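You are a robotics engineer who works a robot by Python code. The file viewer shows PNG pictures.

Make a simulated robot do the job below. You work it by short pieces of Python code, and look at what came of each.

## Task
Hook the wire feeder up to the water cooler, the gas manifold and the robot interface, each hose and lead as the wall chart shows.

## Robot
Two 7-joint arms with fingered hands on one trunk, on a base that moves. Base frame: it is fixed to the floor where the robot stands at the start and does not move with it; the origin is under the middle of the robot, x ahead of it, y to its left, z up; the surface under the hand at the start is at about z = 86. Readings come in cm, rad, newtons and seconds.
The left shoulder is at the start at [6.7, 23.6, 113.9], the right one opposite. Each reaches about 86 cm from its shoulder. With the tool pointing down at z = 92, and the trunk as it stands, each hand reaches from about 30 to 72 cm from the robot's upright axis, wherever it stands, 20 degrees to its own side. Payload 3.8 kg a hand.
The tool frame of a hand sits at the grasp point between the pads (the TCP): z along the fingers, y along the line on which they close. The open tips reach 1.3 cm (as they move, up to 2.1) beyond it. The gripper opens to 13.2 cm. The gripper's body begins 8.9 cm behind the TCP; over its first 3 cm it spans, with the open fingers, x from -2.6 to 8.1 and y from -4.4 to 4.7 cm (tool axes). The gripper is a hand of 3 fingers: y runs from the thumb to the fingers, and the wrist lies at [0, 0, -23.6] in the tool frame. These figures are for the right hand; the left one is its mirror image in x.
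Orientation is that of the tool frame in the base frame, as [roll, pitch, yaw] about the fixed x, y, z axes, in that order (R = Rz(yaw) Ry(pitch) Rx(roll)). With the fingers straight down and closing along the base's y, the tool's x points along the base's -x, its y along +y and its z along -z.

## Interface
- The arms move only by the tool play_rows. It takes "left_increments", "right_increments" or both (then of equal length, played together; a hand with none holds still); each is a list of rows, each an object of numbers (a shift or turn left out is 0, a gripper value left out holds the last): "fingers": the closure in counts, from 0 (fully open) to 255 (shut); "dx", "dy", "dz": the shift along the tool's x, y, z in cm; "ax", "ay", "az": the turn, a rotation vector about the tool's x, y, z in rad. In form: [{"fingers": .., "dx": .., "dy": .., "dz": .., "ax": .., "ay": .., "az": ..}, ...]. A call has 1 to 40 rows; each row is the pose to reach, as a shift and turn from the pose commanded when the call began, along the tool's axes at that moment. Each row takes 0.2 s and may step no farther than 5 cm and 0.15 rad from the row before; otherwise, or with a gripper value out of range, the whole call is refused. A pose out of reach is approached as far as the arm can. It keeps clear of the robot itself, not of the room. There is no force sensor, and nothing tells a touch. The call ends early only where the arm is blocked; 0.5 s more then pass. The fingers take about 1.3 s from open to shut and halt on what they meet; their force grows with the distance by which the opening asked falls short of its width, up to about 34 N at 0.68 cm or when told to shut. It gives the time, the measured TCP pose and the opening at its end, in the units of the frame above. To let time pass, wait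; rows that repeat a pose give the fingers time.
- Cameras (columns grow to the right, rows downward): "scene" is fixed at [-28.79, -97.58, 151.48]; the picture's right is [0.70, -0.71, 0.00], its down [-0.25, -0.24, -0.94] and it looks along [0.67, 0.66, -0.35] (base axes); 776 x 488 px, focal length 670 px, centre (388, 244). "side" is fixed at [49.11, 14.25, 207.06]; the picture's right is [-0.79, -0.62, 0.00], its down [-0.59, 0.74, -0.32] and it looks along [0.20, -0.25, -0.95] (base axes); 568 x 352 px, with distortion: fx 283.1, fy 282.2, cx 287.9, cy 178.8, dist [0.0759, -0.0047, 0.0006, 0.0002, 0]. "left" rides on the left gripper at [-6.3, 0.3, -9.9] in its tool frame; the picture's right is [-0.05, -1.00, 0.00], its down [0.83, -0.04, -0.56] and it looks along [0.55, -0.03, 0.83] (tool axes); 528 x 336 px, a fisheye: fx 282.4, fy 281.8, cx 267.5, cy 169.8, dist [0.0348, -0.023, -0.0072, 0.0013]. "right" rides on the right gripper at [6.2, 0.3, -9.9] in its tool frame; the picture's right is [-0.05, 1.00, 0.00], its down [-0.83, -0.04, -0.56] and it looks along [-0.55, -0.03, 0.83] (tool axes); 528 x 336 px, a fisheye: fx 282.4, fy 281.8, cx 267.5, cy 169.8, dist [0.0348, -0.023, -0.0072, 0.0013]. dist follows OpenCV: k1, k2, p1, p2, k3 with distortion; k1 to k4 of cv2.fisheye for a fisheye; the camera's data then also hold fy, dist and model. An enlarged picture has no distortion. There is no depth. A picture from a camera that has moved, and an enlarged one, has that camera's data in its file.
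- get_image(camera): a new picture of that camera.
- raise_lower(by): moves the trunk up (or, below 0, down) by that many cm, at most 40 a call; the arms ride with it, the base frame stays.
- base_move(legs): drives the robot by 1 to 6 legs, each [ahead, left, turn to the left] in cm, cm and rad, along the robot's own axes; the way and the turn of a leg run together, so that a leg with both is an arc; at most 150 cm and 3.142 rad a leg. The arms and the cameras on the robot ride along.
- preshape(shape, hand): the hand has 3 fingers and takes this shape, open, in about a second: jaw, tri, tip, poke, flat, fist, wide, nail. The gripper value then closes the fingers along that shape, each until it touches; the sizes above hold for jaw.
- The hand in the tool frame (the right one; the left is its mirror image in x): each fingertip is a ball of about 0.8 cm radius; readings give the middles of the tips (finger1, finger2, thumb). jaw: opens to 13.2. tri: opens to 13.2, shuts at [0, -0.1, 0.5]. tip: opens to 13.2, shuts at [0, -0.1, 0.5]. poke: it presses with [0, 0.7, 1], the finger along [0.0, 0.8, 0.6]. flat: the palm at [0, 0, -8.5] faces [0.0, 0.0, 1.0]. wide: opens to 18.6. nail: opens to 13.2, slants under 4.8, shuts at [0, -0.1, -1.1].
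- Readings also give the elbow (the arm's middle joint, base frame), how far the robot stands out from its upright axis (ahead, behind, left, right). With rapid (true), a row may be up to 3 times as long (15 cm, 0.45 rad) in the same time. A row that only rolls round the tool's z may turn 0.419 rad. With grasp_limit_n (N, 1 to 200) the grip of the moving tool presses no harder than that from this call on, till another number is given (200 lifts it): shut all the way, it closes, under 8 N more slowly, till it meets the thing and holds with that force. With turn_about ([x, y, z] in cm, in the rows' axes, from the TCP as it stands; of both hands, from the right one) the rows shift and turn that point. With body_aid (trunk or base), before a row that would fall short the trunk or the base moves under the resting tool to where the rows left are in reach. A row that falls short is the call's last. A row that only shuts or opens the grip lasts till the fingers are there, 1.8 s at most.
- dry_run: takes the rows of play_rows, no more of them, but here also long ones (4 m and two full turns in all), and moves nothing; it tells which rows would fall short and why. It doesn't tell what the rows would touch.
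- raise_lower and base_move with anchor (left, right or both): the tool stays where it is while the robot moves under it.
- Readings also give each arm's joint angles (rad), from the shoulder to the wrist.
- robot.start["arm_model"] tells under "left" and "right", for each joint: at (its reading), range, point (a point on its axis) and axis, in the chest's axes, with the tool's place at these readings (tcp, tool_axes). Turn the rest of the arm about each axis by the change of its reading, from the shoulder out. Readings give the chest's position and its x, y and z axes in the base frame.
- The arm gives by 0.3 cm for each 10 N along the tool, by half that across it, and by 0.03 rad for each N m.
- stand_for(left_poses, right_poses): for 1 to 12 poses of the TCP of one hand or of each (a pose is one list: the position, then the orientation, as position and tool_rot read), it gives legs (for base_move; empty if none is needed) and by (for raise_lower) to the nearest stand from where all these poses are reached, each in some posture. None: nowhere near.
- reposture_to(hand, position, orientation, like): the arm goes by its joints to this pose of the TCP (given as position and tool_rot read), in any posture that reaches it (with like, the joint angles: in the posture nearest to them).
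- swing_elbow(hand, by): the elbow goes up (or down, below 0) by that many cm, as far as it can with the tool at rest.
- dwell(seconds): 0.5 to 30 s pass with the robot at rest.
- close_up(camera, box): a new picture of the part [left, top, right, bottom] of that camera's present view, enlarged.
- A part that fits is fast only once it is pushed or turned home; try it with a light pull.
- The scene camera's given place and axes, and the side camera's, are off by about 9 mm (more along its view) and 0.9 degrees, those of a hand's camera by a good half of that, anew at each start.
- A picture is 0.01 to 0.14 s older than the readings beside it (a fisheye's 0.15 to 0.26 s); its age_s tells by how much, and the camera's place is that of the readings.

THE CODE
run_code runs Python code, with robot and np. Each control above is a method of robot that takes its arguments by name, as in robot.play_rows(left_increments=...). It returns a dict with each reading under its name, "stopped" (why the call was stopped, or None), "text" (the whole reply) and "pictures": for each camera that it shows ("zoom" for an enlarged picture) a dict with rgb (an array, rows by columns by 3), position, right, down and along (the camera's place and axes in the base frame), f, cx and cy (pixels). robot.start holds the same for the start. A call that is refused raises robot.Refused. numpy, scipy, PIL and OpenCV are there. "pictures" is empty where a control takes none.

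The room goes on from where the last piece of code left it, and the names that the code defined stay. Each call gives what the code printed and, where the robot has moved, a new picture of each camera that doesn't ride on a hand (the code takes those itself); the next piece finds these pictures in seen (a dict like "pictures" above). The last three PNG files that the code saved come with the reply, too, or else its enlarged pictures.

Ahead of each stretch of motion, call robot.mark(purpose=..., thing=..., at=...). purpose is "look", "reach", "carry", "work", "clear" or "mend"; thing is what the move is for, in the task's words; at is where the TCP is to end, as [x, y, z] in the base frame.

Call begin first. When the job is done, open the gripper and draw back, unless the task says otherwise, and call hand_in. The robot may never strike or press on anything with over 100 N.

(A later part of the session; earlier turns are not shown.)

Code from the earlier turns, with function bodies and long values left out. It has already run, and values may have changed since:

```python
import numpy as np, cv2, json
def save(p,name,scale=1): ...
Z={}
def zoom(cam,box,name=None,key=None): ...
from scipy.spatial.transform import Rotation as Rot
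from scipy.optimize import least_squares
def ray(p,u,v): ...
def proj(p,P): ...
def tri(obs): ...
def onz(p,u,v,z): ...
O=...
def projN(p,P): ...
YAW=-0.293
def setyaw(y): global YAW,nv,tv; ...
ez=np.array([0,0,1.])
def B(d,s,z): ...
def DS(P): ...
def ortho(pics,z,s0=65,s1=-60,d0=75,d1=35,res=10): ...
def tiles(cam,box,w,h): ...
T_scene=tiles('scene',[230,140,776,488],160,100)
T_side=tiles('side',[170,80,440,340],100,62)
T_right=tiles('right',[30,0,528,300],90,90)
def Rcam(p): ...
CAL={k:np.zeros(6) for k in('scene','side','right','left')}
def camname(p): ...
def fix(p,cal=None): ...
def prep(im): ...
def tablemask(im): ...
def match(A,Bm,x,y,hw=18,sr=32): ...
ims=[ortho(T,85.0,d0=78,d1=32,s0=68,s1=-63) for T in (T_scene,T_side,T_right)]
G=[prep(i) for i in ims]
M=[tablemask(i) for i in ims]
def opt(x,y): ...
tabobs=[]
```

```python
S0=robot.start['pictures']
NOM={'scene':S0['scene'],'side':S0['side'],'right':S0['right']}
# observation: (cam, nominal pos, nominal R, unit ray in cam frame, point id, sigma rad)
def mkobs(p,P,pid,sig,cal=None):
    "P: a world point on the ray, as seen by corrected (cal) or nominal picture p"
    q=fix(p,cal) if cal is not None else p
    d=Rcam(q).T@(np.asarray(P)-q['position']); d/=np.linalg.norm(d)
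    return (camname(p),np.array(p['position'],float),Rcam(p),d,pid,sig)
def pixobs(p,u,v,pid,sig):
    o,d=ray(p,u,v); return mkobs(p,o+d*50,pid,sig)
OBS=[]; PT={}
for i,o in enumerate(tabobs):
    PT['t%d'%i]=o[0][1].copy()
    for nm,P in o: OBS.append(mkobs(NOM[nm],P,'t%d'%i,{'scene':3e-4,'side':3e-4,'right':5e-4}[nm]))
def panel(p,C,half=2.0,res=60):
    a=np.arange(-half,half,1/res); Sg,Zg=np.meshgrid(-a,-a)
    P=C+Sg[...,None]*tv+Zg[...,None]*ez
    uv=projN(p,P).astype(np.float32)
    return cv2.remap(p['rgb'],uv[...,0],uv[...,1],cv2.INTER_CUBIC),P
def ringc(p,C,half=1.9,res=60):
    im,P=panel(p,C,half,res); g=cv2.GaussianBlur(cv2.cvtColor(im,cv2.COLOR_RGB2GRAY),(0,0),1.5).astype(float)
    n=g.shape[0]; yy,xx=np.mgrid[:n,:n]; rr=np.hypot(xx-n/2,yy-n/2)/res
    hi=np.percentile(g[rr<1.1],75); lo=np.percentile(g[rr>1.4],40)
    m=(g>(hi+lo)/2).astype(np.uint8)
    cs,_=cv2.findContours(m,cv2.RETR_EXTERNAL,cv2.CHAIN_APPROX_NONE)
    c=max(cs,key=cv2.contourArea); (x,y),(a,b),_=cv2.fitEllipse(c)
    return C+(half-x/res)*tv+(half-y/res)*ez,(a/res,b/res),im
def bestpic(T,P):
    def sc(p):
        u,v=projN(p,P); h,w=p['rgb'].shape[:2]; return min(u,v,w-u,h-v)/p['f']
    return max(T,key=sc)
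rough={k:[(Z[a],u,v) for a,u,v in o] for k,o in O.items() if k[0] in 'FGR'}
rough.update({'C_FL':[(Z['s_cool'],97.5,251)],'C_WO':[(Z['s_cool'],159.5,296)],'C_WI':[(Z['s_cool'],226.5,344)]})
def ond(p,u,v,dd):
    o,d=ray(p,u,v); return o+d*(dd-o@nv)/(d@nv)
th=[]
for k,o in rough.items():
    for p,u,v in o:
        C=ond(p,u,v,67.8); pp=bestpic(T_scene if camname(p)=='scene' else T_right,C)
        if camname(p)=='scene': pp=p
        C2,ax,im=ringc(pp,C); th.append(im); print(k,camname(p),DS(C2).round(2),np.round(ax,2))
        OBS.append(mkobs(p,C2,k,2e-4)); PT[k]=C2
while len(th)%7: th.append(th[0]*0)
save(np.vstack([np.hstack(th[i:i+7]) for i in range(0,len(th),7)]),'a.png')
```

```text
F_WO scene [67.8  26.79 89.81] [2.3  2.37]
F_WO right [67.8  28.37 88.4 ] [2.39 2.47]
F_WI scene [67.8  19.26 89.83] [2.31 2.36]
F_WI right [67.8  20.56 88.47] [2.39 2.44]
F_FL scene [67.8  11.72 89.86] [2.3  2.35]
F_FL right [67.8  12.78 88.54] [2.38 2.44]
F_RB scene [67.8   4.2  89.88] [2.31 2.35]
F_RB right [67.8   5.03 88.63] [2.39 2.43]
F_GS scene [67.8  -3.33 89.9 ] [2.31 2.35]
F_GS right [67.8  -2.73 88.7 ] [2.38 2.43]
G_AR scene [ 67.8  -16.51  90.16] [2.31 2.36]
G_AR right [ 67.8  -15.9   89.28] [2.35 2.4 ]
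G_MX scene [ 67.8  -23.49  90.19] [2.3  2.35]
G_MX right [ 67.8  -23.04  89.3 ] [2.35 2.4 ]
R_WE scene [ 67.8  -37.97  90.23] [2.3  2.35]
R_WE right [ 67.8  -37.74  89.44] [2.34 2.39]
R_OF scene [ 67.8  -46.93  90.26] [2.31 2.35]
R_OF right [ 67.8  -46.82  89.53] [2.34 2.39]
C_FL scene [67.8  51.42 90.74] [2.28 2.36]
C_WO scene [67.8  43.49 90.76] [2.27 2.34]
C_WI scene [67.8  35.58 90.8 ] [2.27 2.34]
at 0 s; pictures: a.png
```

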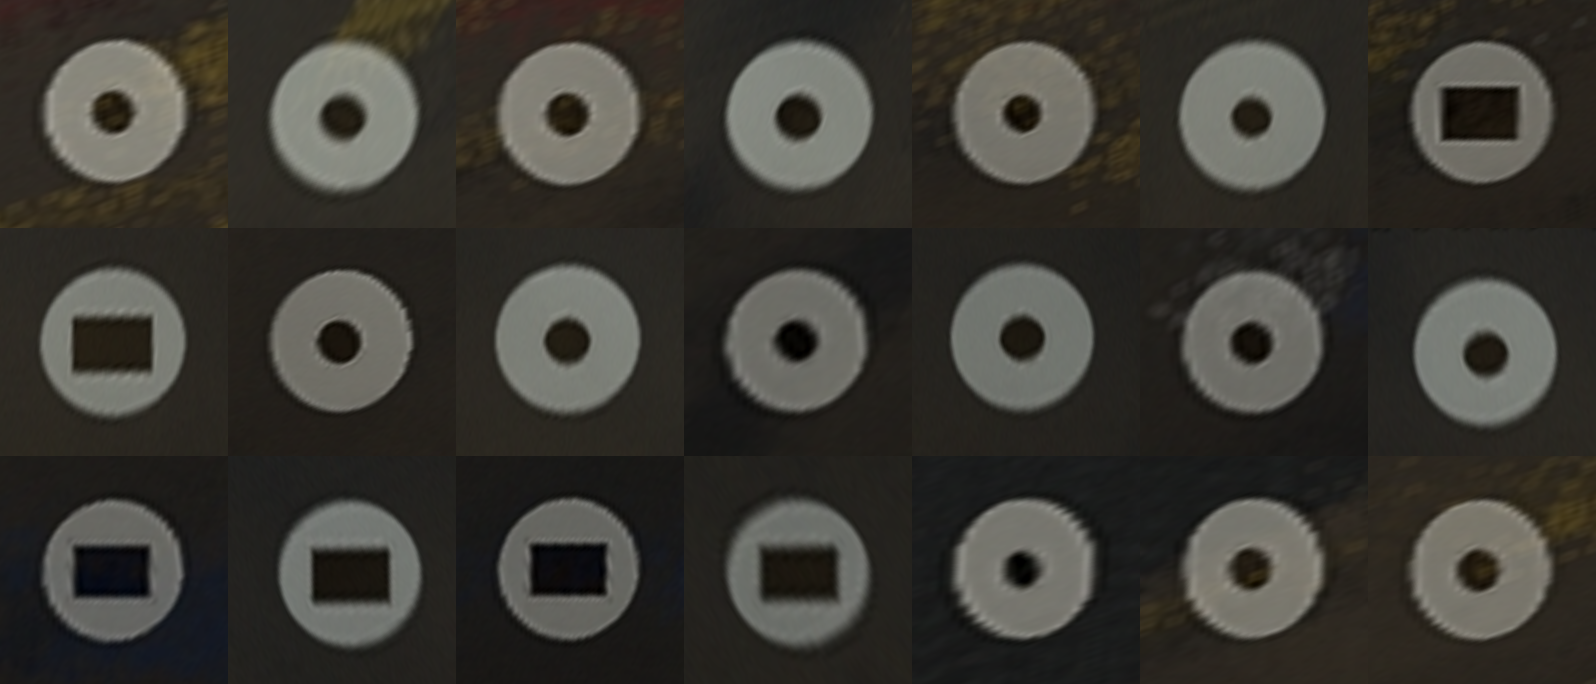

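```python
from scipy.sparse import lil_matrix
CAMS=['scene','side','right','left']
PRI={'scene':(0.7,0.011),'side':(0.7,0.011),'right':(0.35,0.006),'left':(0.35,0.006)}
TZ=85.0
def bundle(verbose=True):
    global TZ
    ids=sorted({o[4] for o in OBS}); cnt={k:0 for k in ids}
    for o in OBS: cnt[o[4]]+=1
    ids=[k for k in ids if cnt[k]>1]; ix={k:i for i,k in enumerate(ids)}
    ob=[o for o in OBS if o[4] in ix]
    ci=np.array([CAMS.index(o[0]) for o in ob]); P0=np.array([o[1] for o in ob]); R0_=np.array([o[2] for o in ob]); D=np.array([o[3] for o in ob]); pi=np.array([ix[o[4]] for o in ob]); sg=np.array([o[5] for o in ob])
    E1=np.cross(D,[0,1,0.]); E1/=np.linalg.norm(E1,axis=1)[:,None]; E2=np.cross(D,E1)
    ist=np.array([k[0]=='t' for k in ids])
    pr=np.concatenate([[PRI[c][0]]*3+[PRI[c][1]]*3 for c in CAMS])
    def res(x):
        c=x[:24].reshape(4,6); X=x[25:].reshape(-1,3).copy(); dz=X[ist,2]-x[24]
        dR=Rot.from_rotvec(c[:,3:]).as_matrix()
        v=np.einsum('nji,nj->ni',R0_,X[pi]-P0)-c[ci,:3]; v=np.einsum('nji,nj->ni',dR[ci],v); v/=np.linalg.norm(v,axis=1)[:,None]
        return np.concatenate([(v*E1).sum(1)/sg,(v*E2).sum(1)/sg,dz/0.005,x[:24]/pr])
    x0=np.concatenate([np.concatenate([CAL[c] for c in CAMS]),[TZ],np.concatenate([PT[k] for k in ids])])
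    x=x0.copy(); n=len(ob)
    for it in range(8):
        r=res(x); J=np.zeros((len(r),len(x)))
        for j in range(25):
            h=1e-6; xx=x.copy(); xx[j]+=h; J[:,j]=(res(xx)-r)/h
        rows=np.concatenate([pi,pi,np.where(ist)[0]])
        for a in range(3):
            xx=x.copy(); xx[25+a::3]+=1e-5; dr=(res(xx)-r)/1e-5
            J[np.arange(len(rows)),25+3*rows+a]=dr[:len(rows)]
        w=np.ones(len(r)); 
        if it>1: e=np.hypot(r[:n],r[n:2*n]); w[:2*n]=np.tile(1/np.sqrt(1+(e/2)**2),2)
        H=(J*w[:,None]).T@(J*w[:,None])+1e-9*np.eye(len(x)); x-=np.linalg.solve(H,(J*w[:,None]).T@(r*w))
    r=res(x); sd=np.sqrt(np.diag(np.linalg.inv(H)))
    for i,c in enumerate(CAMS):
        CAL[c]=x[6*i:6*i+6].copy()
        if verbose: print(c,CAL[c].round(4),'sd',sd[6*i:6*i+6].round(4),'med res',np.median(np.hypot(r[:n],r[n:2*n])[ci==i]).round(2) if (ci==i).any() else None)
    TZ=x[24]
    for k in ids: PT[k]=x[25+3*ix[k]:28+3*ix[k]].copy()
    if verbose: print('table',TZ.round(3),sd[24].round(3))
    return ob,np.hypot(r[:n],r[n:2*n])
ob,e=bundle()
a=PT['F_WO']-PT['F_GS']; print('yaw',np.arctan2(-a[0],a[1]))
setyaw(np.arctan2(-a[0],a[1]))
for k in PT:
    if k[0] in 'FGR': print(k,DS(PT[k]).round(2))
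for k in('C_FL','C_WO','C_WI'):
    o=[q for q in OBS if q[4]==k][0]; c=CAL['scene']; org=o[1]+o[2]@c[:3]; d=o[2]@Rot.from_rotvec(c[3:]).as_matrix()@o[3]
    print(k,[DS(org+d*(dd-org@nv)/(d@nv)).round(2) for dd in(68,69,70)])
ims=[ortho([fix(p) for p in T],TZ) for T in (T_scene,T_side,T_right)]
save(np.vstack(ims),'a.png')
zoom('side',[195,225,245,265],'b.png','d_cool')
```

```text
scene [-0.4066  0.0688 -0.121   0.0049 -0.0036 -0.0083] sd [4.553e-01 3.525e-01 5.662e-01 4.000e-04 3.700e-03 1.400e-03] med res 0.29
side [-0.1665  0.0244  0.2137 -0.0101 -0.0016  0.0063] sd [0.4084 0.3677 0.4405 0.0018 0.0017 0.0038] med res 0.27
right [-0.062   0.082  -0.0154 -0.0053  0.0006 -0.0034] sd [0.2914 0.2899 0.2998 0.0012 0.0022 0.0032] med res 0.25
left [0. 0. 0. 0. 0. 0.] sd [0.35  0.35  0.35  0.006 0.006 0.006] med res None
table 85.618 0.498
yaw -0.28366910267751005
F_WO [67.15 26.41 90.64]
F_WI [67.14 18.93 90.64]
F_FL [67.14 11.46 90.63]
F_RB [67.15  4.   90.61]
F_GS [67.15 -3.49 90.61]
G_AR [ 67.38 -16.33  90.62]
G_MX [ 67.35 -23.32  90.63]
R_WE [ 67.35 -37.8   90.62]
R_OF [ 67.34 -46.78  90.62]
C_FL [array([68.  , 52.74, 90.91]), array([69.  , 54.99, 90.03]), array([70.  , 57.23, 89.15])]
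C_WO [array([68. , 44.8, 90.9]), array([69.  , 46.93, 90.02]), array([70.  , 49.06, 89.14])]
C_WI [array([68.  , 36.86, 90.9 ]), array([69.  , 38.87, 90.02]), array([70.  , 40.89, 89.14])]
at 0 s; pictures: a.png, b.png
```

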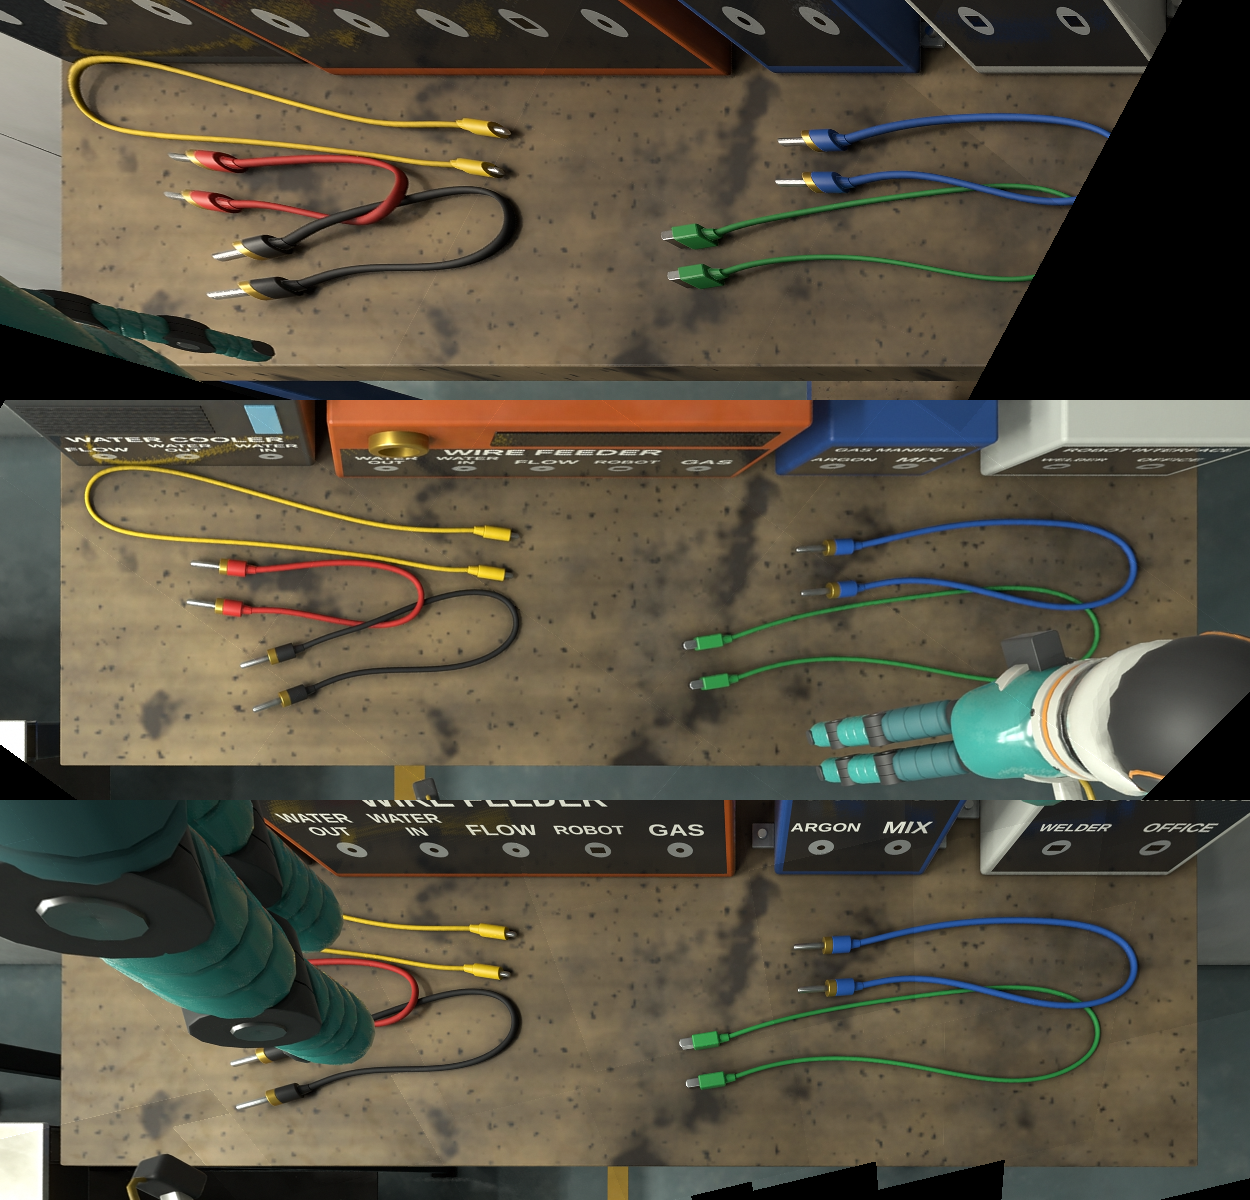

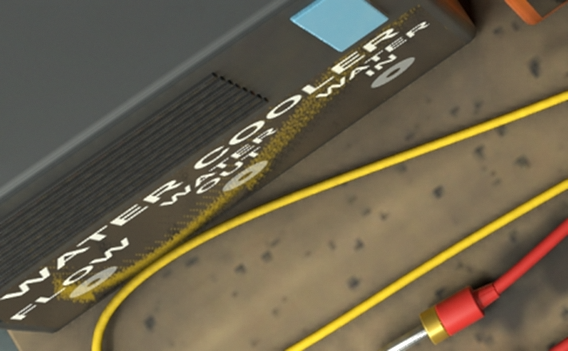

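```python
def T3(*o):
    X,e=tri([(fix(Z[a] if isinstance(a,str) else a),u,v) for a,u,v in o]); return X,e
for k,o in dict(C_FL=[('d_cool',93,282)],C_WO=[('d_cool',246,177)],C_WI=[('d_cool',393,73)]).items():
    OBS.append(pixobs(Z['d_cool'],o[0][1],o[0][2],k,4e-4))
ob,e=bundle(False)
for k in('C_FL','C_WO','C_WI'): print(k,DS(PT[k]).round(2))
Q={
'b1':[[('r_blue',378,239),('s_pl2',462,222)],[('r_blue',147,203),('s_pl2',588,334)]],
'b2':[[('r_blue',372,383),('s_pl2',570,195)],[('r_blue',146,348),('s_pl2',697,291)]],
'g1':[[('r_green',358,215),('s_pl2',62,155)],[('r_green',174,199),('s_pl2',146,214)]],
'g2':[[('r_green',343,373),('s_pl2',159,117)],[('r_green',165,356),('s_pl2',242,176)]],
'y1':[[('r_yel',189,210),('s_pl1',594,403)],[('r_yel',318,259),('s_pl1',561,356)]],
'y2':[[('r_yel',123,319),('s_pl1',685,388)],[('r_yel',249,364),('s_pl1',648,344)]],
'k1':[[('d_2',338,345),('s_pl1',84,216),('r_3',431,210)],[('d_2',377,287),('s_pl1',177,285),('r_3',340,212)]],
'k2':[[('d_2',302,312),('s_pl1',165,206),('r_3',403,259)],[('d_2',343,259),('s_pl1',250,253)]],
'r1':[[('d_2',219,290),('s_pl1',251,147)],[('d_2',278,257),('s_pl1',286,198)]],
'r2':[[('d_2',201.5,254),('s_pl1',327,137)],[('d_2',259,220),('s_pl1',366,185)]],
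}
PL={}
for k,(a,b) in Q.items():
    (A,e1),(Bq,e2)=T3(*a),T3(*b); v=DS(A)-DS(Bq); L=np.linalg.norm(v); PL[k]=(A,Bq)
    print(k,DS(A).round(2),DS(Bq).round(2),'L %.2f az %.1f pitch %.1f'%(L,np.degrees(np.arctan2(v[1],v[0])),np.degrees(np.arcsin(v[2]/L))),e1,e2)
p=fix(Z['r_blue']); 
for nm,uv in dict(tip=(378,239),front=(277,223),collar=(241,217),rear=(178,208),rel=(147,203),w1=(210,183),w2=(205,242),p1=(320,220),p2=(318,240)).items(): print(nm,DS(onz(p,*uv,TZ+1)).round(2))
p=fix(Z['r_green'])
for nm,uv in dict(tip=(358,215),front=(310,208),rear=(213,202),rel=(174,199),w1=(260,175),w2=(257,236),p1=(330,199),p2=(329,232)).items(): print(nm,DS(onz(p,*uv,TZ+1.3)).round(2))
p=fix(Z['r_yel'])
for nm,uv in dict(tip=(189,210),front=(214,220),rear=(293,250),rel=(318,259),w1=(262,215),w2=(247,254)).items(): print(nm,DS(onz(p,*uv,TZ+.7)).round(2))
sc=fix(Z['s_all'])
for nm,uv,dd in [('cool tl',(174,50),68.3),('feed tl',(230,104),67.15),('feed tr',(360,175),67.15),('gas tl',(378,235),67.35),('gas tr',(446,280),67.35),('rob tl',(483,299),67.35),('rob tr',(606,379),67.35),('brass',(240,137),66)]:
    print(nm,DS(ond(sc,*uv,dd)).round(1))
```

```text
C_FL [68.29 53.5  90.62]
C_WO [68.26 45.49 90.62]
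C_WI [68.29 37.55 90.61]
b1 [ 55.51 -14.56  87.04] [ 56.14 -21.02  86.45] L 6.51 az 95.6 pitch 5.1 [0.0, 0.0] [0.06, 0.06]
b2 [ 59.9  -14.21  86.57] [ 60.37 -20.74  86.53] L 6.55 az 94.1 pitch 0.4 [0.0, 0.0] [0.02, 0.02]
g1 [46.54 -3.62 86.23] [47.24 -8.45 86.39] L 4.88 az 98.2 pitch -1.9 [0.04, 0.04] [0.02, 0.02]
g2 [50.56 -2.95 86.22] [51.18 -7.82 86.36] L 4.91 az 97.2 pitch -1.6 [0.03, 0.03] [0.02, 0.02]
y1 [57.29 13.8  86.39] [57.91 18.27 86.47] L 4.52 az -97.9 pitch -1.1 [0.04, 0.04] [0.01, 0.01]
y2 [61.25 13.19 86.42] [61.86 17.73 86.39] L 4.58 az -97.6 pitch 0.4 [0.02, 0.02] [0.01, 0.01]
k1 [43.95 39.56 87.68] [46.11 33.66 86.1 ] L 6.48 az 110.2 pitch 14.0 [0.08, 0.07, 0.08] [0.1, 0.13, 0.05]
k2 [48.34 40.82 86.84] [50.15 34.84 86.33] L 6.26 az 106.8 pitch 4.7 [0.06, 0.08, 0.12] [0.08, 0.08]
r1 [54.73 46.18 86.55] [53.98 39.89 86.37] L 6.34 az 83.2 pitch 1.6 [0.02, 0.02] [0.05, 0.05]
r2 [58.56 45.78 86.49] [57.96 39.49 86.4 ] L 6.32 az 84.5 pitch 0.8 [0.04, 0.04] [0.03, 0.03]
tip [ 55.65 -14.61  86.62]
front [ 55.86 -17.42  86.62]
collar [ 55.93 -18.42  86.62]
rear [ 56.08 -20.15  86.62]
rel [ 56.15 -21.    86.62]
w1 [ 55.19 -19.35  86.62]
w2 [ 56.86 -19.34  86.62]
p1 [ 55.5  -16.26  86.62]
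p2 [ 56.07 -16.25  86.62]
tip [46.39 -3.67 86.92]
front [46.51 -4.94 86.92]
rear [46.96 -7.44 86.92]
rel [47.12 -8.44 86.92]
w1 [46.04 -6.4  86.92]
w2 [47.5  -6.12 86.92]
p1 [46.18 -4.49 86.92]
p2 [46.97 -4.3  86.92]
tip [57.35 13.81 86.32]
front [57.48 14.69 86.32]
rear [57.85 17.47 86.32]
rel [57.96 18.35 86.32]
w1 [56.99 16.06 86.32]
w2 [58.31 16.14 86.32]
cool tl [ 68.3  56.2 111.5]
feed tl [ 67.2  30.3 107.6]
feed tr [ 67.2  -8.2 107.7]
gas tl [ 67.3 -12.7 100.5]
gas tr [ 67.4 -26.7 100.2]
rob tl [ 67.4 -33.2 100.7]
rob tr [ 67.3 -51.  100.4]
brass [ 66.   24.4 103.5]
at 0 s; pictures: none, as the robot has not moved
```

```python
p=zoom('scene',[345,355,405,393],'a.png','s_green')
p2=zoom('side',[345,195,370,225],'b.png','d_green')
p3=zoom('right',[255,42,287,78],'c.png','r_green2')
print(p['f'],p2['f'],p3['f'])
```

```text
8604.6 3316.1 1969.7
at 0 s; pictures: a.png, b.png, c.png
```

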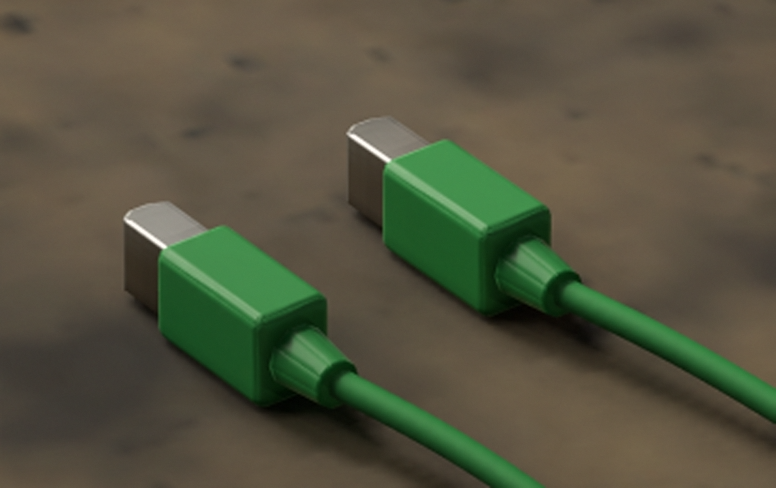

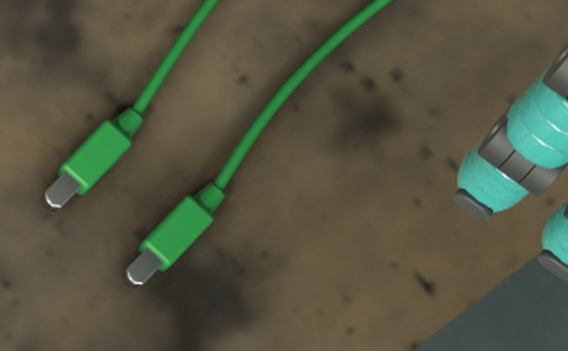

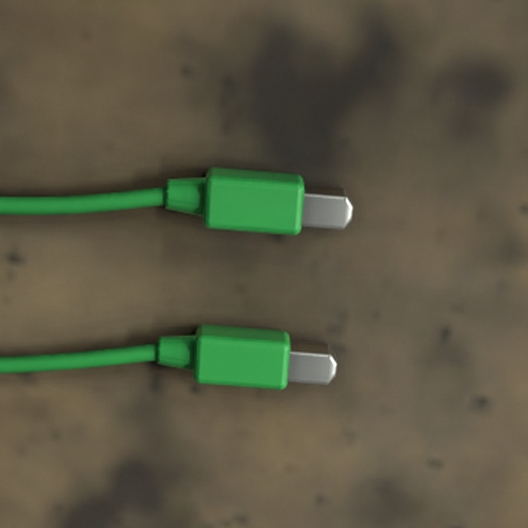

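```python
ST=robot.start
def pose(st,h): return np.array(st[h+'_position'],float),Rot.from_euler('xyz',st[h+'_tool_rot']).as_matrix()
def draw(p,segs,scale=1,pts=()):
    im=p['rgb'].copy()
    if scale!=1: im=cv2.resize(im,None,fx=scale,fy=scale,interpolation=cv2.INTER_CUBIC)
    for P,col in segs:
        uv=(projN(p,np.array(P))+0.5)*scale-0.5
        cv2.polylines(im,[np.round(uv*16).astype(np.int32)],False,col,1,cv2.LINE_AA,4)
    for P,col in pts:
        uv=(projN(p,np.array(P))+0.5)*scale-0.5; cv2.circle(im,tuple(np.round(uv*16).astype(int).tolist()),32,col,-1,cv2.LINE_AA,4)
    return im
def grid(h,st):
    t,R=pose(st,h); s=[]
    for z in (0,-5,-10,-15,-20,-25): s.append(([t+R@[-10,0,z],t+R@[10,0,z]],(255,255,0)))
    for x in(-10,-5,0,5,10): s.append(([t+R@[x,0,0],t+R@[x,0,-25]],(255,0,0) if x==0 else (0,255,255)))
    return s
p=zoom('side',[310,255,400,335],None,'d_lh')
save(draw(fix(Z['r_lh']),grid('left',ST),2),'a.png')
save(draw(fix(Z['d_rh']),grid('right',ST),2),'b.png')
save(draw(fix(Z['d_lh']),grid('left',ST),2),'c.png')
```

```text
at 0 s; pictures: a.png, b.png, c.png
```

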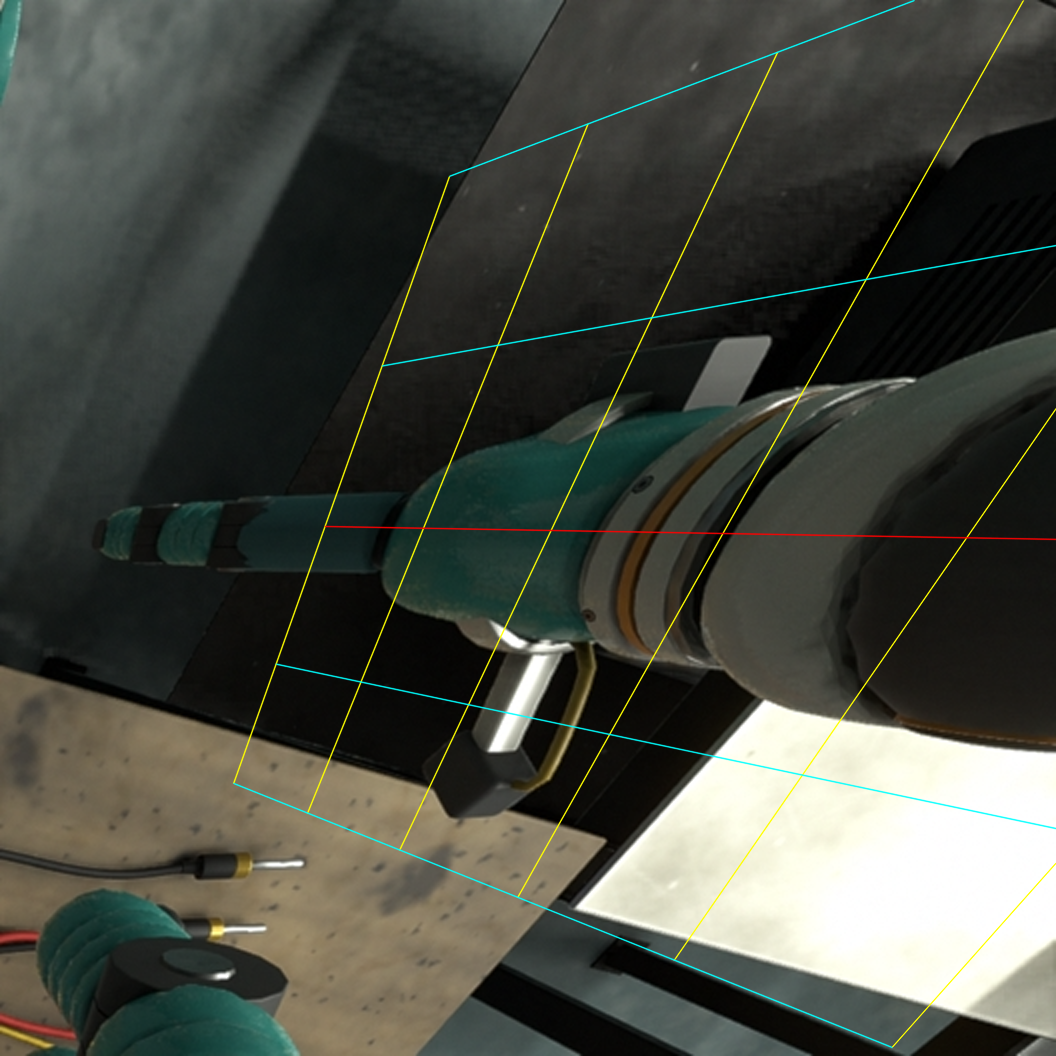

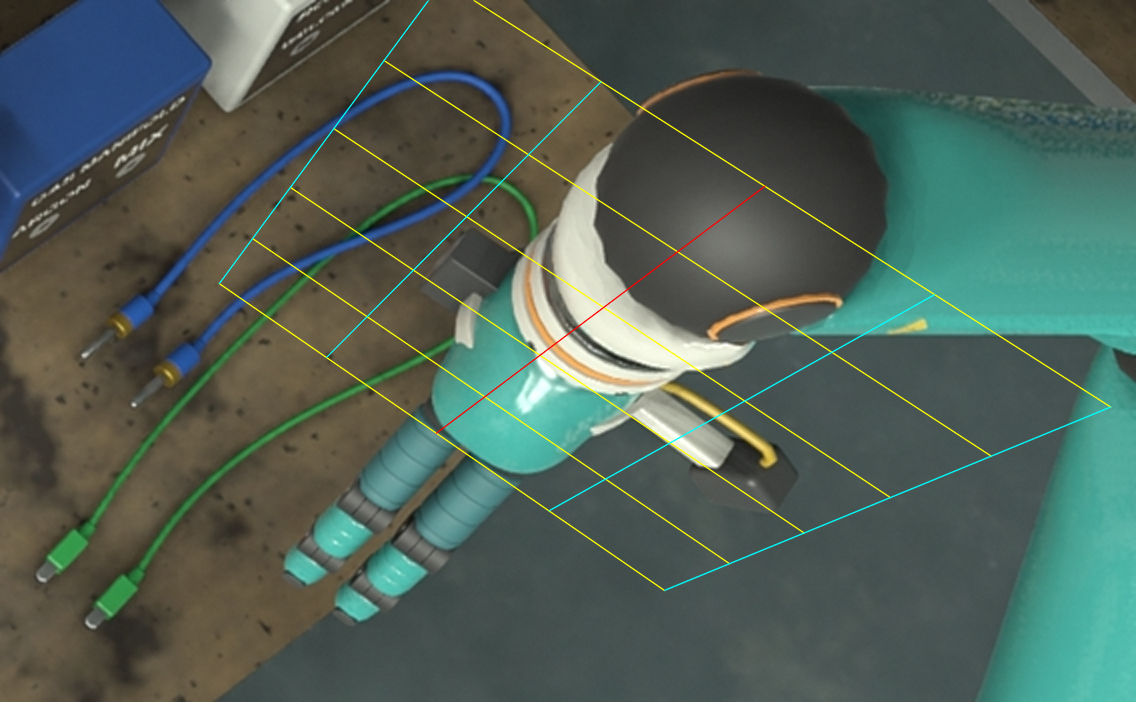

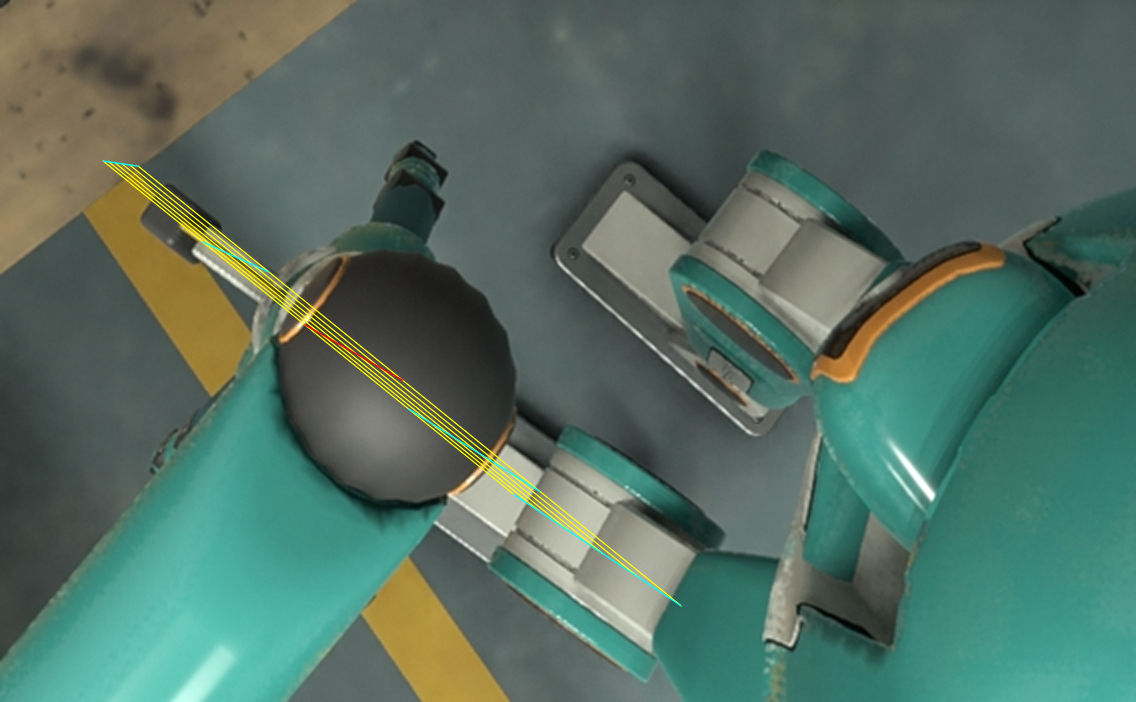

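```python
dl=fix(Z['d_lh'])
for nm,uv,z in [('toeR',(555/2,250/2),2),('toeR2',(628/2,162/2),2),('kneeR',(672/2,262/2),50),('kneeR2',(757/2,155/2),50)]: print(nm,onz(dl,*uv,z).round(1))
sd=fix(S0['side']); scn=fix(S0['scene'])
zoom('side',[100,240,330,352],'a.png','d_left')
zoom('scene',[0,100,300,488],'b.png','s_left')
zoom('side',[236,200,276,228],'c.png','d_brass')
AM=ST['arm_model']
def fk(h,q):
    m=AM[h]; R=np.eye(3); t=np.zeros(3); pts=[]; axs=[]
    for i in range(7):
        a=R@np.array(m['axis'][i]); a/=np.linalg.norm(a); p=R@np.array(m['point'][i])+t; pts.append(p); axs.append(a)
        Ri=Rot.from_rotvec(a*(q[i]-m['at'][i])).as_matrix(); R=Ri@R; t=Ri@(t-p)+p
    return R@np.array(m['tcp'])+t, R@np.array(m['tool_axes']).T, np.array(pts), np.array(axs)
CH=np.array(ST['chest axes']).T; CP=np.array(ST['chest position'])
for h in('left','right'):
    t,R,pts,_=fk(h,ST[h+'_joint angles']); print(CH@t+CP,(CH@R).round(2),(pts@CH.T+CP).round(1))
```

```text
toeR [10.6 -6.2  2. ]
toeR2 [  9.8 -14.9   2. ]
kneeR [14. -5. 50.]
kneeR2 [ 13.3 -13.   50. ]
[35.198741   11.92015193 98.78706159] [[-1.  0.  0.]
 [ 0.  1. -0.]
 [-0. -0. -1.]] [[  4.   17.4 112.6]
 [  6.6  23.6 114. ]
 [ 14.3  29.5 114.1]
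 [ 33.9  41.  115.4]
 [ 36.3  31.7 118.1]
 [ 35.2  11.9 122.4]
 [ 35.2  11.9 116.9]]
[ 39.45466045 -19.44119774 132.43896517] [[-1.  0. -0.]
 [ 0.  1. -0.]
 [ 0. -0. -1.]] [[  4.  -17.4 112.6]
 [  5.6 -23.1 116.1]
 [  9.6 -28.  123.5]
 [ 20.3 -37.  141.4]
 [ 26.9 -32.8 147.5]
 [ 39.5 -19.4 156.1]
 [ 39.5 -19.4 150.6]]
at 0 s; pictures: a.png, b.png, c.png
```

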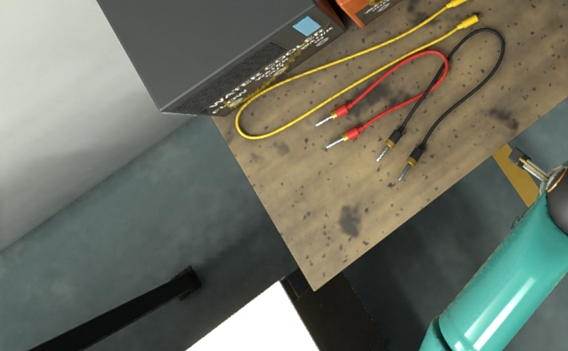

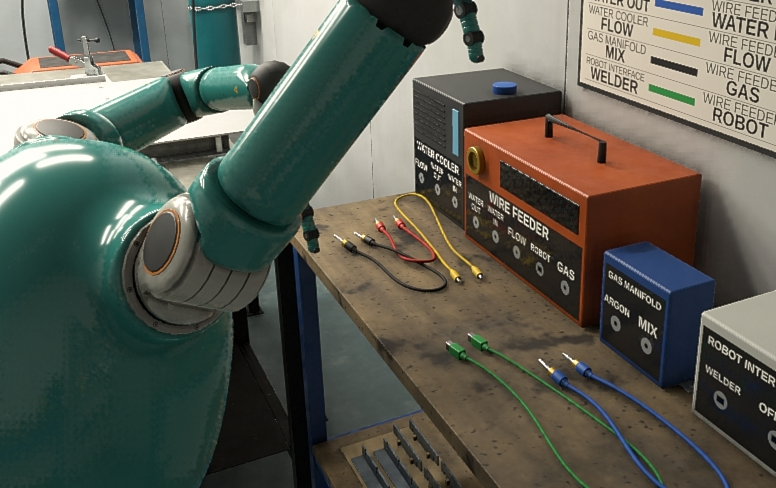

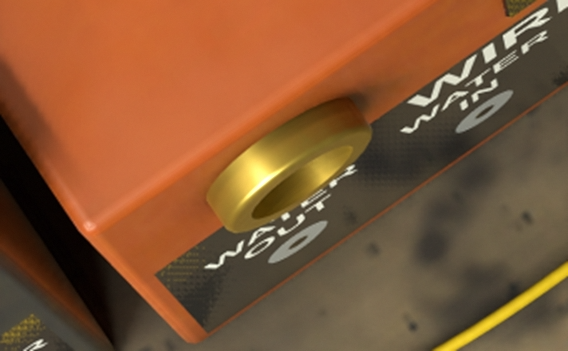

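```python
def toolR(a,th,h='right',roll=0):
    a=np.asarray(a,float); a=a/np.linalg.norm(a); l=np.cross(ez,a); l/=np.linalg.norm(l); u=np.cross(a,l)
    x=-a*np.cos(th)-u*np.sin(th); z=a*np.sin(th)-u*np.cos(th)
    if h=='left': x=-x
    R=np.stack([x,np.cross(z,x),z],1)
    return Rot.from_rotvec(a*roll).as_matrix()@R
def chest(d,s,dz=0,head=None):
    Rz=Rot.from_euler('z',YAW if head is None else head).as_matrix()
    return B(d,s,0)+Rz@np.array([2,0,113.24+dz]), Rz@CH
def ik(h,t,R,cp,cR,q0,w=0.05):
    lo,hi=np.array(AM[h]['range']).T
    tl=cR.T@(t-cp); Rl=cR.T@R; mid=(lo+hi)/2
    def f(q):
        a,b,_,_=fk(h,q); return np.concatenate([a-tl,20*Rot.from_matrix(b@Rl.T).as_rotvec(),w*((q-mid)/(hi-lo)*2)**5,0.1*w*(q-q0)])
    r=least_squares(f,np.clip(q0,lo+.02,hi-.02),bounds=(lo+.01,hi-.01))
    q=r.x; e=np.linalg.norm(r.fun[:6]); return q,e,np.min(np.minimum(q-lo,hi-q)),DS(cR@fk(h,q)[2][3]+cp)
TH=np.radians(14)
def plugpose(k,h='right',back=1.3):
    A,Bq=PL[k]; a=(A-Bq); a[2]=0; a/=np.linalg.norm(a); c=Bq+a*back; c[2]=TZ+1.7; return c,toolR(a,TH,h)
def sockpose(k,h='right',roll=0,off=2.2): return PT[k]-nv*off,toolR(nv,TH,h,roll)
qR=np.array(ST['right_joint angles']); qL=np.array(ST['left_joint angles'])
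def report(d,s,dz,items):
    cp,cR=chest(d,s,dz); print('stand',d,s,dz)
    for nm,h,(t,R) in items:
        q0=np.array([2.0,0.9,-1.1,1.3,-1.0,1.5,1.8])
        q,e,m,el=ik(h,t,R,cp,cR,q0); print('  ',nm,h[0],q.round(2),'err %.2f margin %.2f'%(e,m),'elbow',el.round(0))
items=[('r1','right',plugpose('r1')),('r2','right',plugpose('r2')),('C_WI','right',sockpose('C_WI')),('F_WO','right',sockpose('F_WO')),('b1','right',plugpose('b1')),('b2','right',plugpose('b2')),('C_WO','right',sockpose('C_WO')),('F_WI','right',sockpose('F_WI')),
('y1','left',plugpose('y1','left')),('y2','left',plugpose('y2','left')),('F_FL','left',sockpose('F_FL','left')),('C_FL','left',sockpose('C_FL','left'))]
report(16,28,0,items); report(20,28,0,items)
print(DS(onz(fix(Z['d_left']),280,280,88)),DS(onz(fix(Z['d_left']),318,350,88)))
```

```text
stand 16 28 0
   r1 r [ 1.95  0.45 -1.48  1.77 -1.61  1.14  1.86] err 0.00 margin 0.75 elbow [ 55.   6. 116.]
   r2 r [ 1.94  0.46 -1.48  1.64 -1.55  1.14  1.68] err 0.00 margin 0.86 elbow [ 55.   6. 116.]
   C_WI r [ 1.71  0.29 -1.05  1.45 -2.05  1.74  2.98] err 0.00 margin 0.03 elbow [ 54.   9. 108.]
   F_WO r [ 1.59  0.61 -1.    1.82 -1.99  1.77  2.99] err 0.00 margin 0.01 elbow [ 54.  -2. 107.]
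   b1 r [ 1.3   1.85 -1.31  1.7  -1.07  1.18 -0.05] err 0.00 margin 0.71 elbow [ 29. -27. 121.]
   b2 r [ 1.39  1.73 -1.34  1.55 -1.09  1.24 -0.02] err 0.00 margin 0.77 elbow [ 32. -26. 119.]
   C_WO r [ 2.5   0.03 -2.16  1.11 -0.82  0.93  2.83] err 0.00 margin 0.17 elbow [ 47.  22. 127.]
   F_WI r [ 1.57  0.87 -1.05  1.96 -1.9   1.66  2.95] err 0.00 margin 0.05 elbow [ 51. -10. 110.]
   y1 l [ 1.92  0.51 -1.47  1.66 -1.49  1.15  1.4 ] err 0.00 margin 0.85 elbow [ 55.  52. 115.]
   y2 l [ 1.92  0.47 -1.47  1.49 -1.44  1.16  1.26] err 0.00 margin 0.84 elbow [ 55.  51. 115.]
   F_FL l [ 2.56  0.04 -2.21  1.21 -0.76  0.86  2.84] err 0.00 margin 0.16 elbow [ 46.  34. 129.]
   C_FL l [ 1.53  1.36 -1.15  2.02 -1.74  1.37  2.62] err 0.00 margin 0.38 elbow [ 42.  77. 116.]
stand 20 28 0
   r1 r [ 1.95  0.44 -1.48  1.89 -1.67  1.15  2.01] err 0.00 margin 0.63 elbow [ 59.   7. 116.]
   r2 r [ 1.94  0.47 -1.48  1.78 -1.61  1.14  1.83] err 0.00 margin 0.74 elbow [ 59.   6. 116.]
   C_WI r [ 1.55  0.2  -0.87  1.6  -2.24  1.96  2.99] err 0.00 margin 0.01 elbow [ 56.  10. 103.]
   F_WO r [ 1.41  0.5  -0.81  1.95 -2.13  2.    2.99] err 0.29 margin 0.01 elbow [ 56.  -1. 101.]
   b1 r [ 1.26  1.97 -1.34  1.83 -1.04  1.11 -0.07] err 0.00 margin 0.60 elbow [ 30. -27. 123.]
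   b2 r [ 1.3   1.85 -1.31  1.7  -1.07  1.18 -0.02] err 0.00 margin 0.72 elbow [ 33. -27. 121.]
   C_WO r [ 2.65 -0.01 -2.25  1.28 -0.66  0.8   2.86] err 0.00 margin 0.14 elbow [ 48.  24. 130.]
   F_WI r [ 1.39  0.78 -0.84  2.1  -2.    1.88  2.99] err 0.00 margin 0.01 elbow [ 54.  -9. 104.]
   y1 l [ 1.92  0.52 -1.47  1.8  -1.55  1.14  1.54] err 0.00 margin 0.71 elbow [ 59.  52. 116.]
   y2 l [ 1.92  0.49 -1.47  1.64 -1.49  1.15  1.41] err 0.00 margin 0.86 elbow [ 59.  51. 115.]
   F_FL l [ 2.7  -0.01 -2.28  1.37 -0.61  0.74  2.86] err 0.00 margin 0.14 elbow [ 47.  32. 131.]
   C_FL l [ 1.37  1.4  -0.96  2.17 -1.78  1.45  2.69] err 0.00 margin 0.31 elbow [ 44.  79. 114.]
[42.8433966  61.69976805 88.        ] [31.80982625 61.98958693 88.        ]
at 0 s; pictures: none, as the robot has not moved
```

```python
for d,s,dz in[(10,28,0),(7,28,0),(10,28,5),(8,32,5),(4,28,0)]: report(d,s,dz,items)
def P6(t,R): return list(map(float,t))+list(map(float,Rot.from_matrix(R).as_euler('xyz')))
print(robot.stand_for(right_poses=[P6(*i[2]) for i in items if i[1]=='right'],left_poses=[P6(*i[2]) for i in items if i[1]=='left']))
```

```text
stand 10 28 0
   r1 r [ 1.94  0.44 -1.48  1.56 -1.53  1.14  1.64] err 0.00 margin 0.84 elbow [ 49.   6. 116.]
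   r2 r [ 1.93  0.42 -1.47  1.4  -1.47  1.16  1.46] err 0.00 margin 0.83 elbow [ 49.   7. 115.]
   C_WI r [ 1.84  0.29 -1.17  1.17 -1.93  1.57  2.82] err 0.00 margin 0.19 elbow [ 48.  10. 112.]
   F_WO r [ 1.72  0.62 -1.14  1.57 -1.91  1.6   2.85] err 0.00 margin 0.15 elbow [ 48.  -1. 111.]
   b1 r [ 1.44  1.67 -1.37  1.47 -1.08  1.27 -0.07] err 0.00 margin 0.73 elbow [ 28. -26. 119.]
   b2 r [ 1.53  1.54 -1.44  1.28 -1.08  1.32 -0.08] err 0.00 margin 0.69 elbow [ 32. -24. 117.]
   C_WO r [ 2.21  0.02 -1.81  0.74 -1.23  1.22  2.71] err 0.00 margin 0.29 elbow [ 44.  21. 119.]
   F_WI r [ 1.68  0.84 -1.16  1.71 -1.85  1.53  2.8 ] err 0.00 margin 0.21 elbow [ 46.  -8. 112.]
   y1 l [ 1.91  0.47 -1.47  1.41 -1.41  1.18  1.17] err 0.00 margin 0.83 elbow [ 49.  51. 115.]
   y2 l [ 1.92  0.4  -1.47  1.19 -1.35  1.2   1.02] err 0.00 margin 0.80 elbow [ 49.  48. 115.]
   F_FL l [ 2.3   0.07 -1.96  0.89 -1.08  1.12  2.76] err 0.00 margin 0.25 elbow [ 44.  36. 122.]
   C_FL l [ 1.73  1.27 -1.37  1.77 -1.67  1.27  2.49] err 0.00 margin 0.51 elbow [ 39.  74. 118.]
stand 7 28 0
   r1 r [ 1.93  0.42 -1.47  1.43 -1.49  1.15  1.52] err 0.00 margin 0.82 elbow [ 46.   7. 115.]
   r2 r [ 1.93  0.39 -1.47  1.25 -1.43  1.17  1.34] err 0.00 margin 0.79 elbow [ 46.   8. 115.]
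   C_WI r [ 2.21  0.26 -1.88  1.   -1.22  1.12  2.7 ] err 0.00 margin 0.30 elbow [ 44.  14. 122.]
   F_WO r [ 1.78  0.61 -1.22  1.43 -1.85  1.51  2.77] err 0.00 margin 0.23 elbow [ 46.  -0. 113.]
   b1 r [ 1.51  1.58 -1.43  1.33 -1.08  1.31 -0.1 ] err 0.00 margin 0.70 elbow [ 28. -25. 118.]
   b2 r [ 1.59  1.44 -1.49  1.11 -1.06  1.35 -0.13] err 0.00 margin 0.66 elbow [ 32. -22. 117.]
   C_WO r [ 2.09 -0.14 -1.56  0.31 -1.46  1.35  2.47] err 0.00 margin 0.26 elbow [ 39.  25. 115.]
   F_WI r [ 1.76  0.82 -1.26  1.58 -1.79  1.45  2.72] err 0.00 margin 0.28 elbow [ 44.  -7. 114.]
   y1 l [ 1.92  0.43 -1.47  1.26 -1.37  1.19  1.06] err 0.00 margin 0.81 elbow [ 46.  49. 115.]
   y2 l [ 1.93  0.34 -1.47  1.01 -1.31  1.23  0.89] err 0.00 margin 0.74 elbow [ 46.  46. 114.]
   F_FL l [ 2.14  0.01 -1.7   0.65 -1.34  1.28  2.64] err 0.00 margin 0.36 elbow [ 41.  35. 117.]
   C_FL l [ 1.78  1.21 -1.44  1.63 -1.63  1.24  2.42] err 0.00 margin 0.58 elbow [ 38.  73. 118.]
stand 10 28 5
   r1 r [ 1.84  0.4  -1.5   1.52 -1.63  1.1   1.63] err 0.00 margin 0.80 elbow [ 49.   7. 117.]
   r2 r [ 1.84  0.38 -1.49  1.36 -1.56  1.11  1.45] err 0.00 margin 0.79 elbow [ 49.   7. 117.]
   C_WI r [ 1.69  0.23 -1.08  1.15 -2.11  1.58  2.78] err 0.00 margin 0.22 elbow [ 47.  11. 112.]
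   F_WO r [ 1.55  0.55 -1.04  1.55 -2.09  1.63  2.8 ] err 0.00 margin 0.20 elbow [ 47.  -1. 110.]
   b1 r [ 1.3   1.61 -1.32  1.43 -1.11  1.19 -0.09] err 0.00 margin 0.82 elbow [ 29. -26. 121.]
   b2 r [ 1.39  1.48 -1.37  1.25 -1.11  1.24 -0.1 ] err 0.00 margin 0.77 elbow [ 32. -24. 120.]
   C_WO r [ 1.98 -0.01 -1.48  0.7  -1.67  1.31  2.73] err 0.00 margin 0.27 elbow [ 45.  20. 118.]
   F_WI r [ 1.49  0.76 -1.03  1.69 -2.03  1.58  2.75] err 0.00 margin 0.25 elbow [ 46.  -8. 111.]
   y1 l [ 1.82  0.43 -1.48  1.37 -1.5   1.13  1.16] err 0.00 margin 0.83 elbow [ 49.  50. 117.]
   y2 l [ 1.83  0.36 -1.47  1.15 -1.43  1.16  1.01] err 0.00 margin 0.76 elbow [ 49.  48. 116.]
   F_FL l [ 1.83  0.03 -1.18  0.86 -2.01  1.48  2.78] err 0.00 margin 0.22 elbow [ 46.  38. 114.]
   C_FL l [ 1.45  1.19 -1.13  1.75 -1.84  1.33  2.49] err 0.00 margin 0.52 elbow [ 39.  75. 116.]
stand 8 32 5
   r1 r [ 1.81  0.51 -1.49  1.56 -1.62  1.1   1.56] err 0.00 margin 0.90 elbow [ 47.   7. 117.]
   r2 r [ 1.81  0.48 -1.48  1.39 -1.55  1.12  1.38] err 0.00 margin 0.88 elbow [ 47.   8. 117.]
   C_WI r [ 1.68  0.33 -1.11  1.19 -2.06  1.54  2.73] err 0.00 margin 0.27 elbow [ 46.  11. 112.]
   F_WO r [ 1.55  0.65 -1.07  1.54 -2.03  1.56  2.73] err 0.00 margin 0.27 elbow [ 45.   0. 112.]
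   b1 r [ 1.35  1.54 -1.37  1.19 -1.06  1.26 -0.25] err 0.00 margin 0.75 elbow [ 29. -21. 120.]
   b2 r [ 1.44  1.39 -1.44  0.96 -1.04  1.32 -0.28] err 0.00 margin 0.69 elbow [ 33. -18. 119.]
   C_WO r [ 1.86  0.1  -1.27  0.83 -1.9   1.41  2.7 ] err 0.00 margin 0.30 elbow [ 45.  20. 116.]
   F_WI r [ 1.51  0.86 -1.08  1.66 -1.97  1.5   2.66] err 0.00 margin 0.34 elbow [ 43.  -6. 113.]
   y1 l [ 1.85  0.27 -1.48  1.12 -1.44  1.15  1.06] err 0.00 margin 0.68 elbow [ 46.  49. 116.]
   y2 l [ 1.86  0.17 -1.47  0.83 -1.37  1.19  0.87] err 0.00 margin 0.57 elbow [ 45.  46. 116.]
   F_FL l [ 2.03 -0.28 -1.57  0.19 -1.5   1.28  2.48] err 0.44 margin 0.12 elbow [ 38.  33. 116.]
   C_FL l [ 1.52  1.07 -1.16  1.66 -1.86  1.36  2.52] err 0.00 margin 0.48 elbow [ 40.  75. 116.]
stand 4 28 0
   r1 r [ 1.93  0.39 -1.47  1.29 -1.45  1.17  1.41] err 0.00 margin 0.79 elbow [ 43.   8. 115.]
   r2 r [ 1.93  0.34 -1.47  1.08 -1.39  1.19  1.21] err 0.00 margin 0.74 elbow [ 43.  10. 114.]
   C_WI r [ 2.09  0.2  -1.68  0.76 -1.39  1.25  2.57] err 0.00 margin 0.43 elbow [ 41.  15. 118.]
   F_WO r [ 1.92  0.59 -1.43  1.28 -1.68  1.35  2.69] err 0.00 margin 0.31 elbow [ 43.   2. 116.]
   b1 r [ 1.57  1.48 -1.48  1.17 -1.06  1.34 -0.14] err 0.00 margin 0.66 elbow [ 28. -23. 117.]
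   b2 r [ 1.63  1.32 -1.53  0.91 -1.03  1.4  -0.2 ] err 0.00 margin 0.61 elbow [ 32. -20. 116.]
   C_WO r [ 2.08 -0.17 -1.57  0.19 -1.43  1.29  2.38] err 1.43 margin 0.16 elbow [ 36.  25. 114.]
   F_WI r [ 1.87  0.79 -1.42  1.43 -1.69  1.34  2.64] err 0.00 margin 0.36 elbow [ 41.  -5. 117.]
   y1 l [ 1.92  0.38 -1.47  1.09 -1.32  1.22  0.93] err 0.00 margin 0.78 elbow [ 43.  48. 114.]
   y2 l [ 1.94  0.25 -1.48  0.76 -1.25  1.27  0.74] err 0.00 margin 0.65 elbow [ 42.  44. 114.]
   F_FL l [ 2.08 -0.17 -1.56  0.19 -1.44  1.33  2.38] err 0.45 margin 0.16 elbow [ 36.  31. 114.]
   C_FL l [ 1.82  1.14 -1.49  1.48 -1.58  1.22  2.34] err 0.00 margin 0.67 elbow [ 36.  71. 118.]
{'stopped': None, 'text': 'legs: [[22.5, 7.5, 0.0], [0.0, 0.0, 0.262]]\nby: -10.0', 'legs': [[22.5, 7.5, 0.0], [0.0, 0.0, 0.262]], 'by': -10.0, 'pictures': {}}
at 0 s; pictures: scene, side
```

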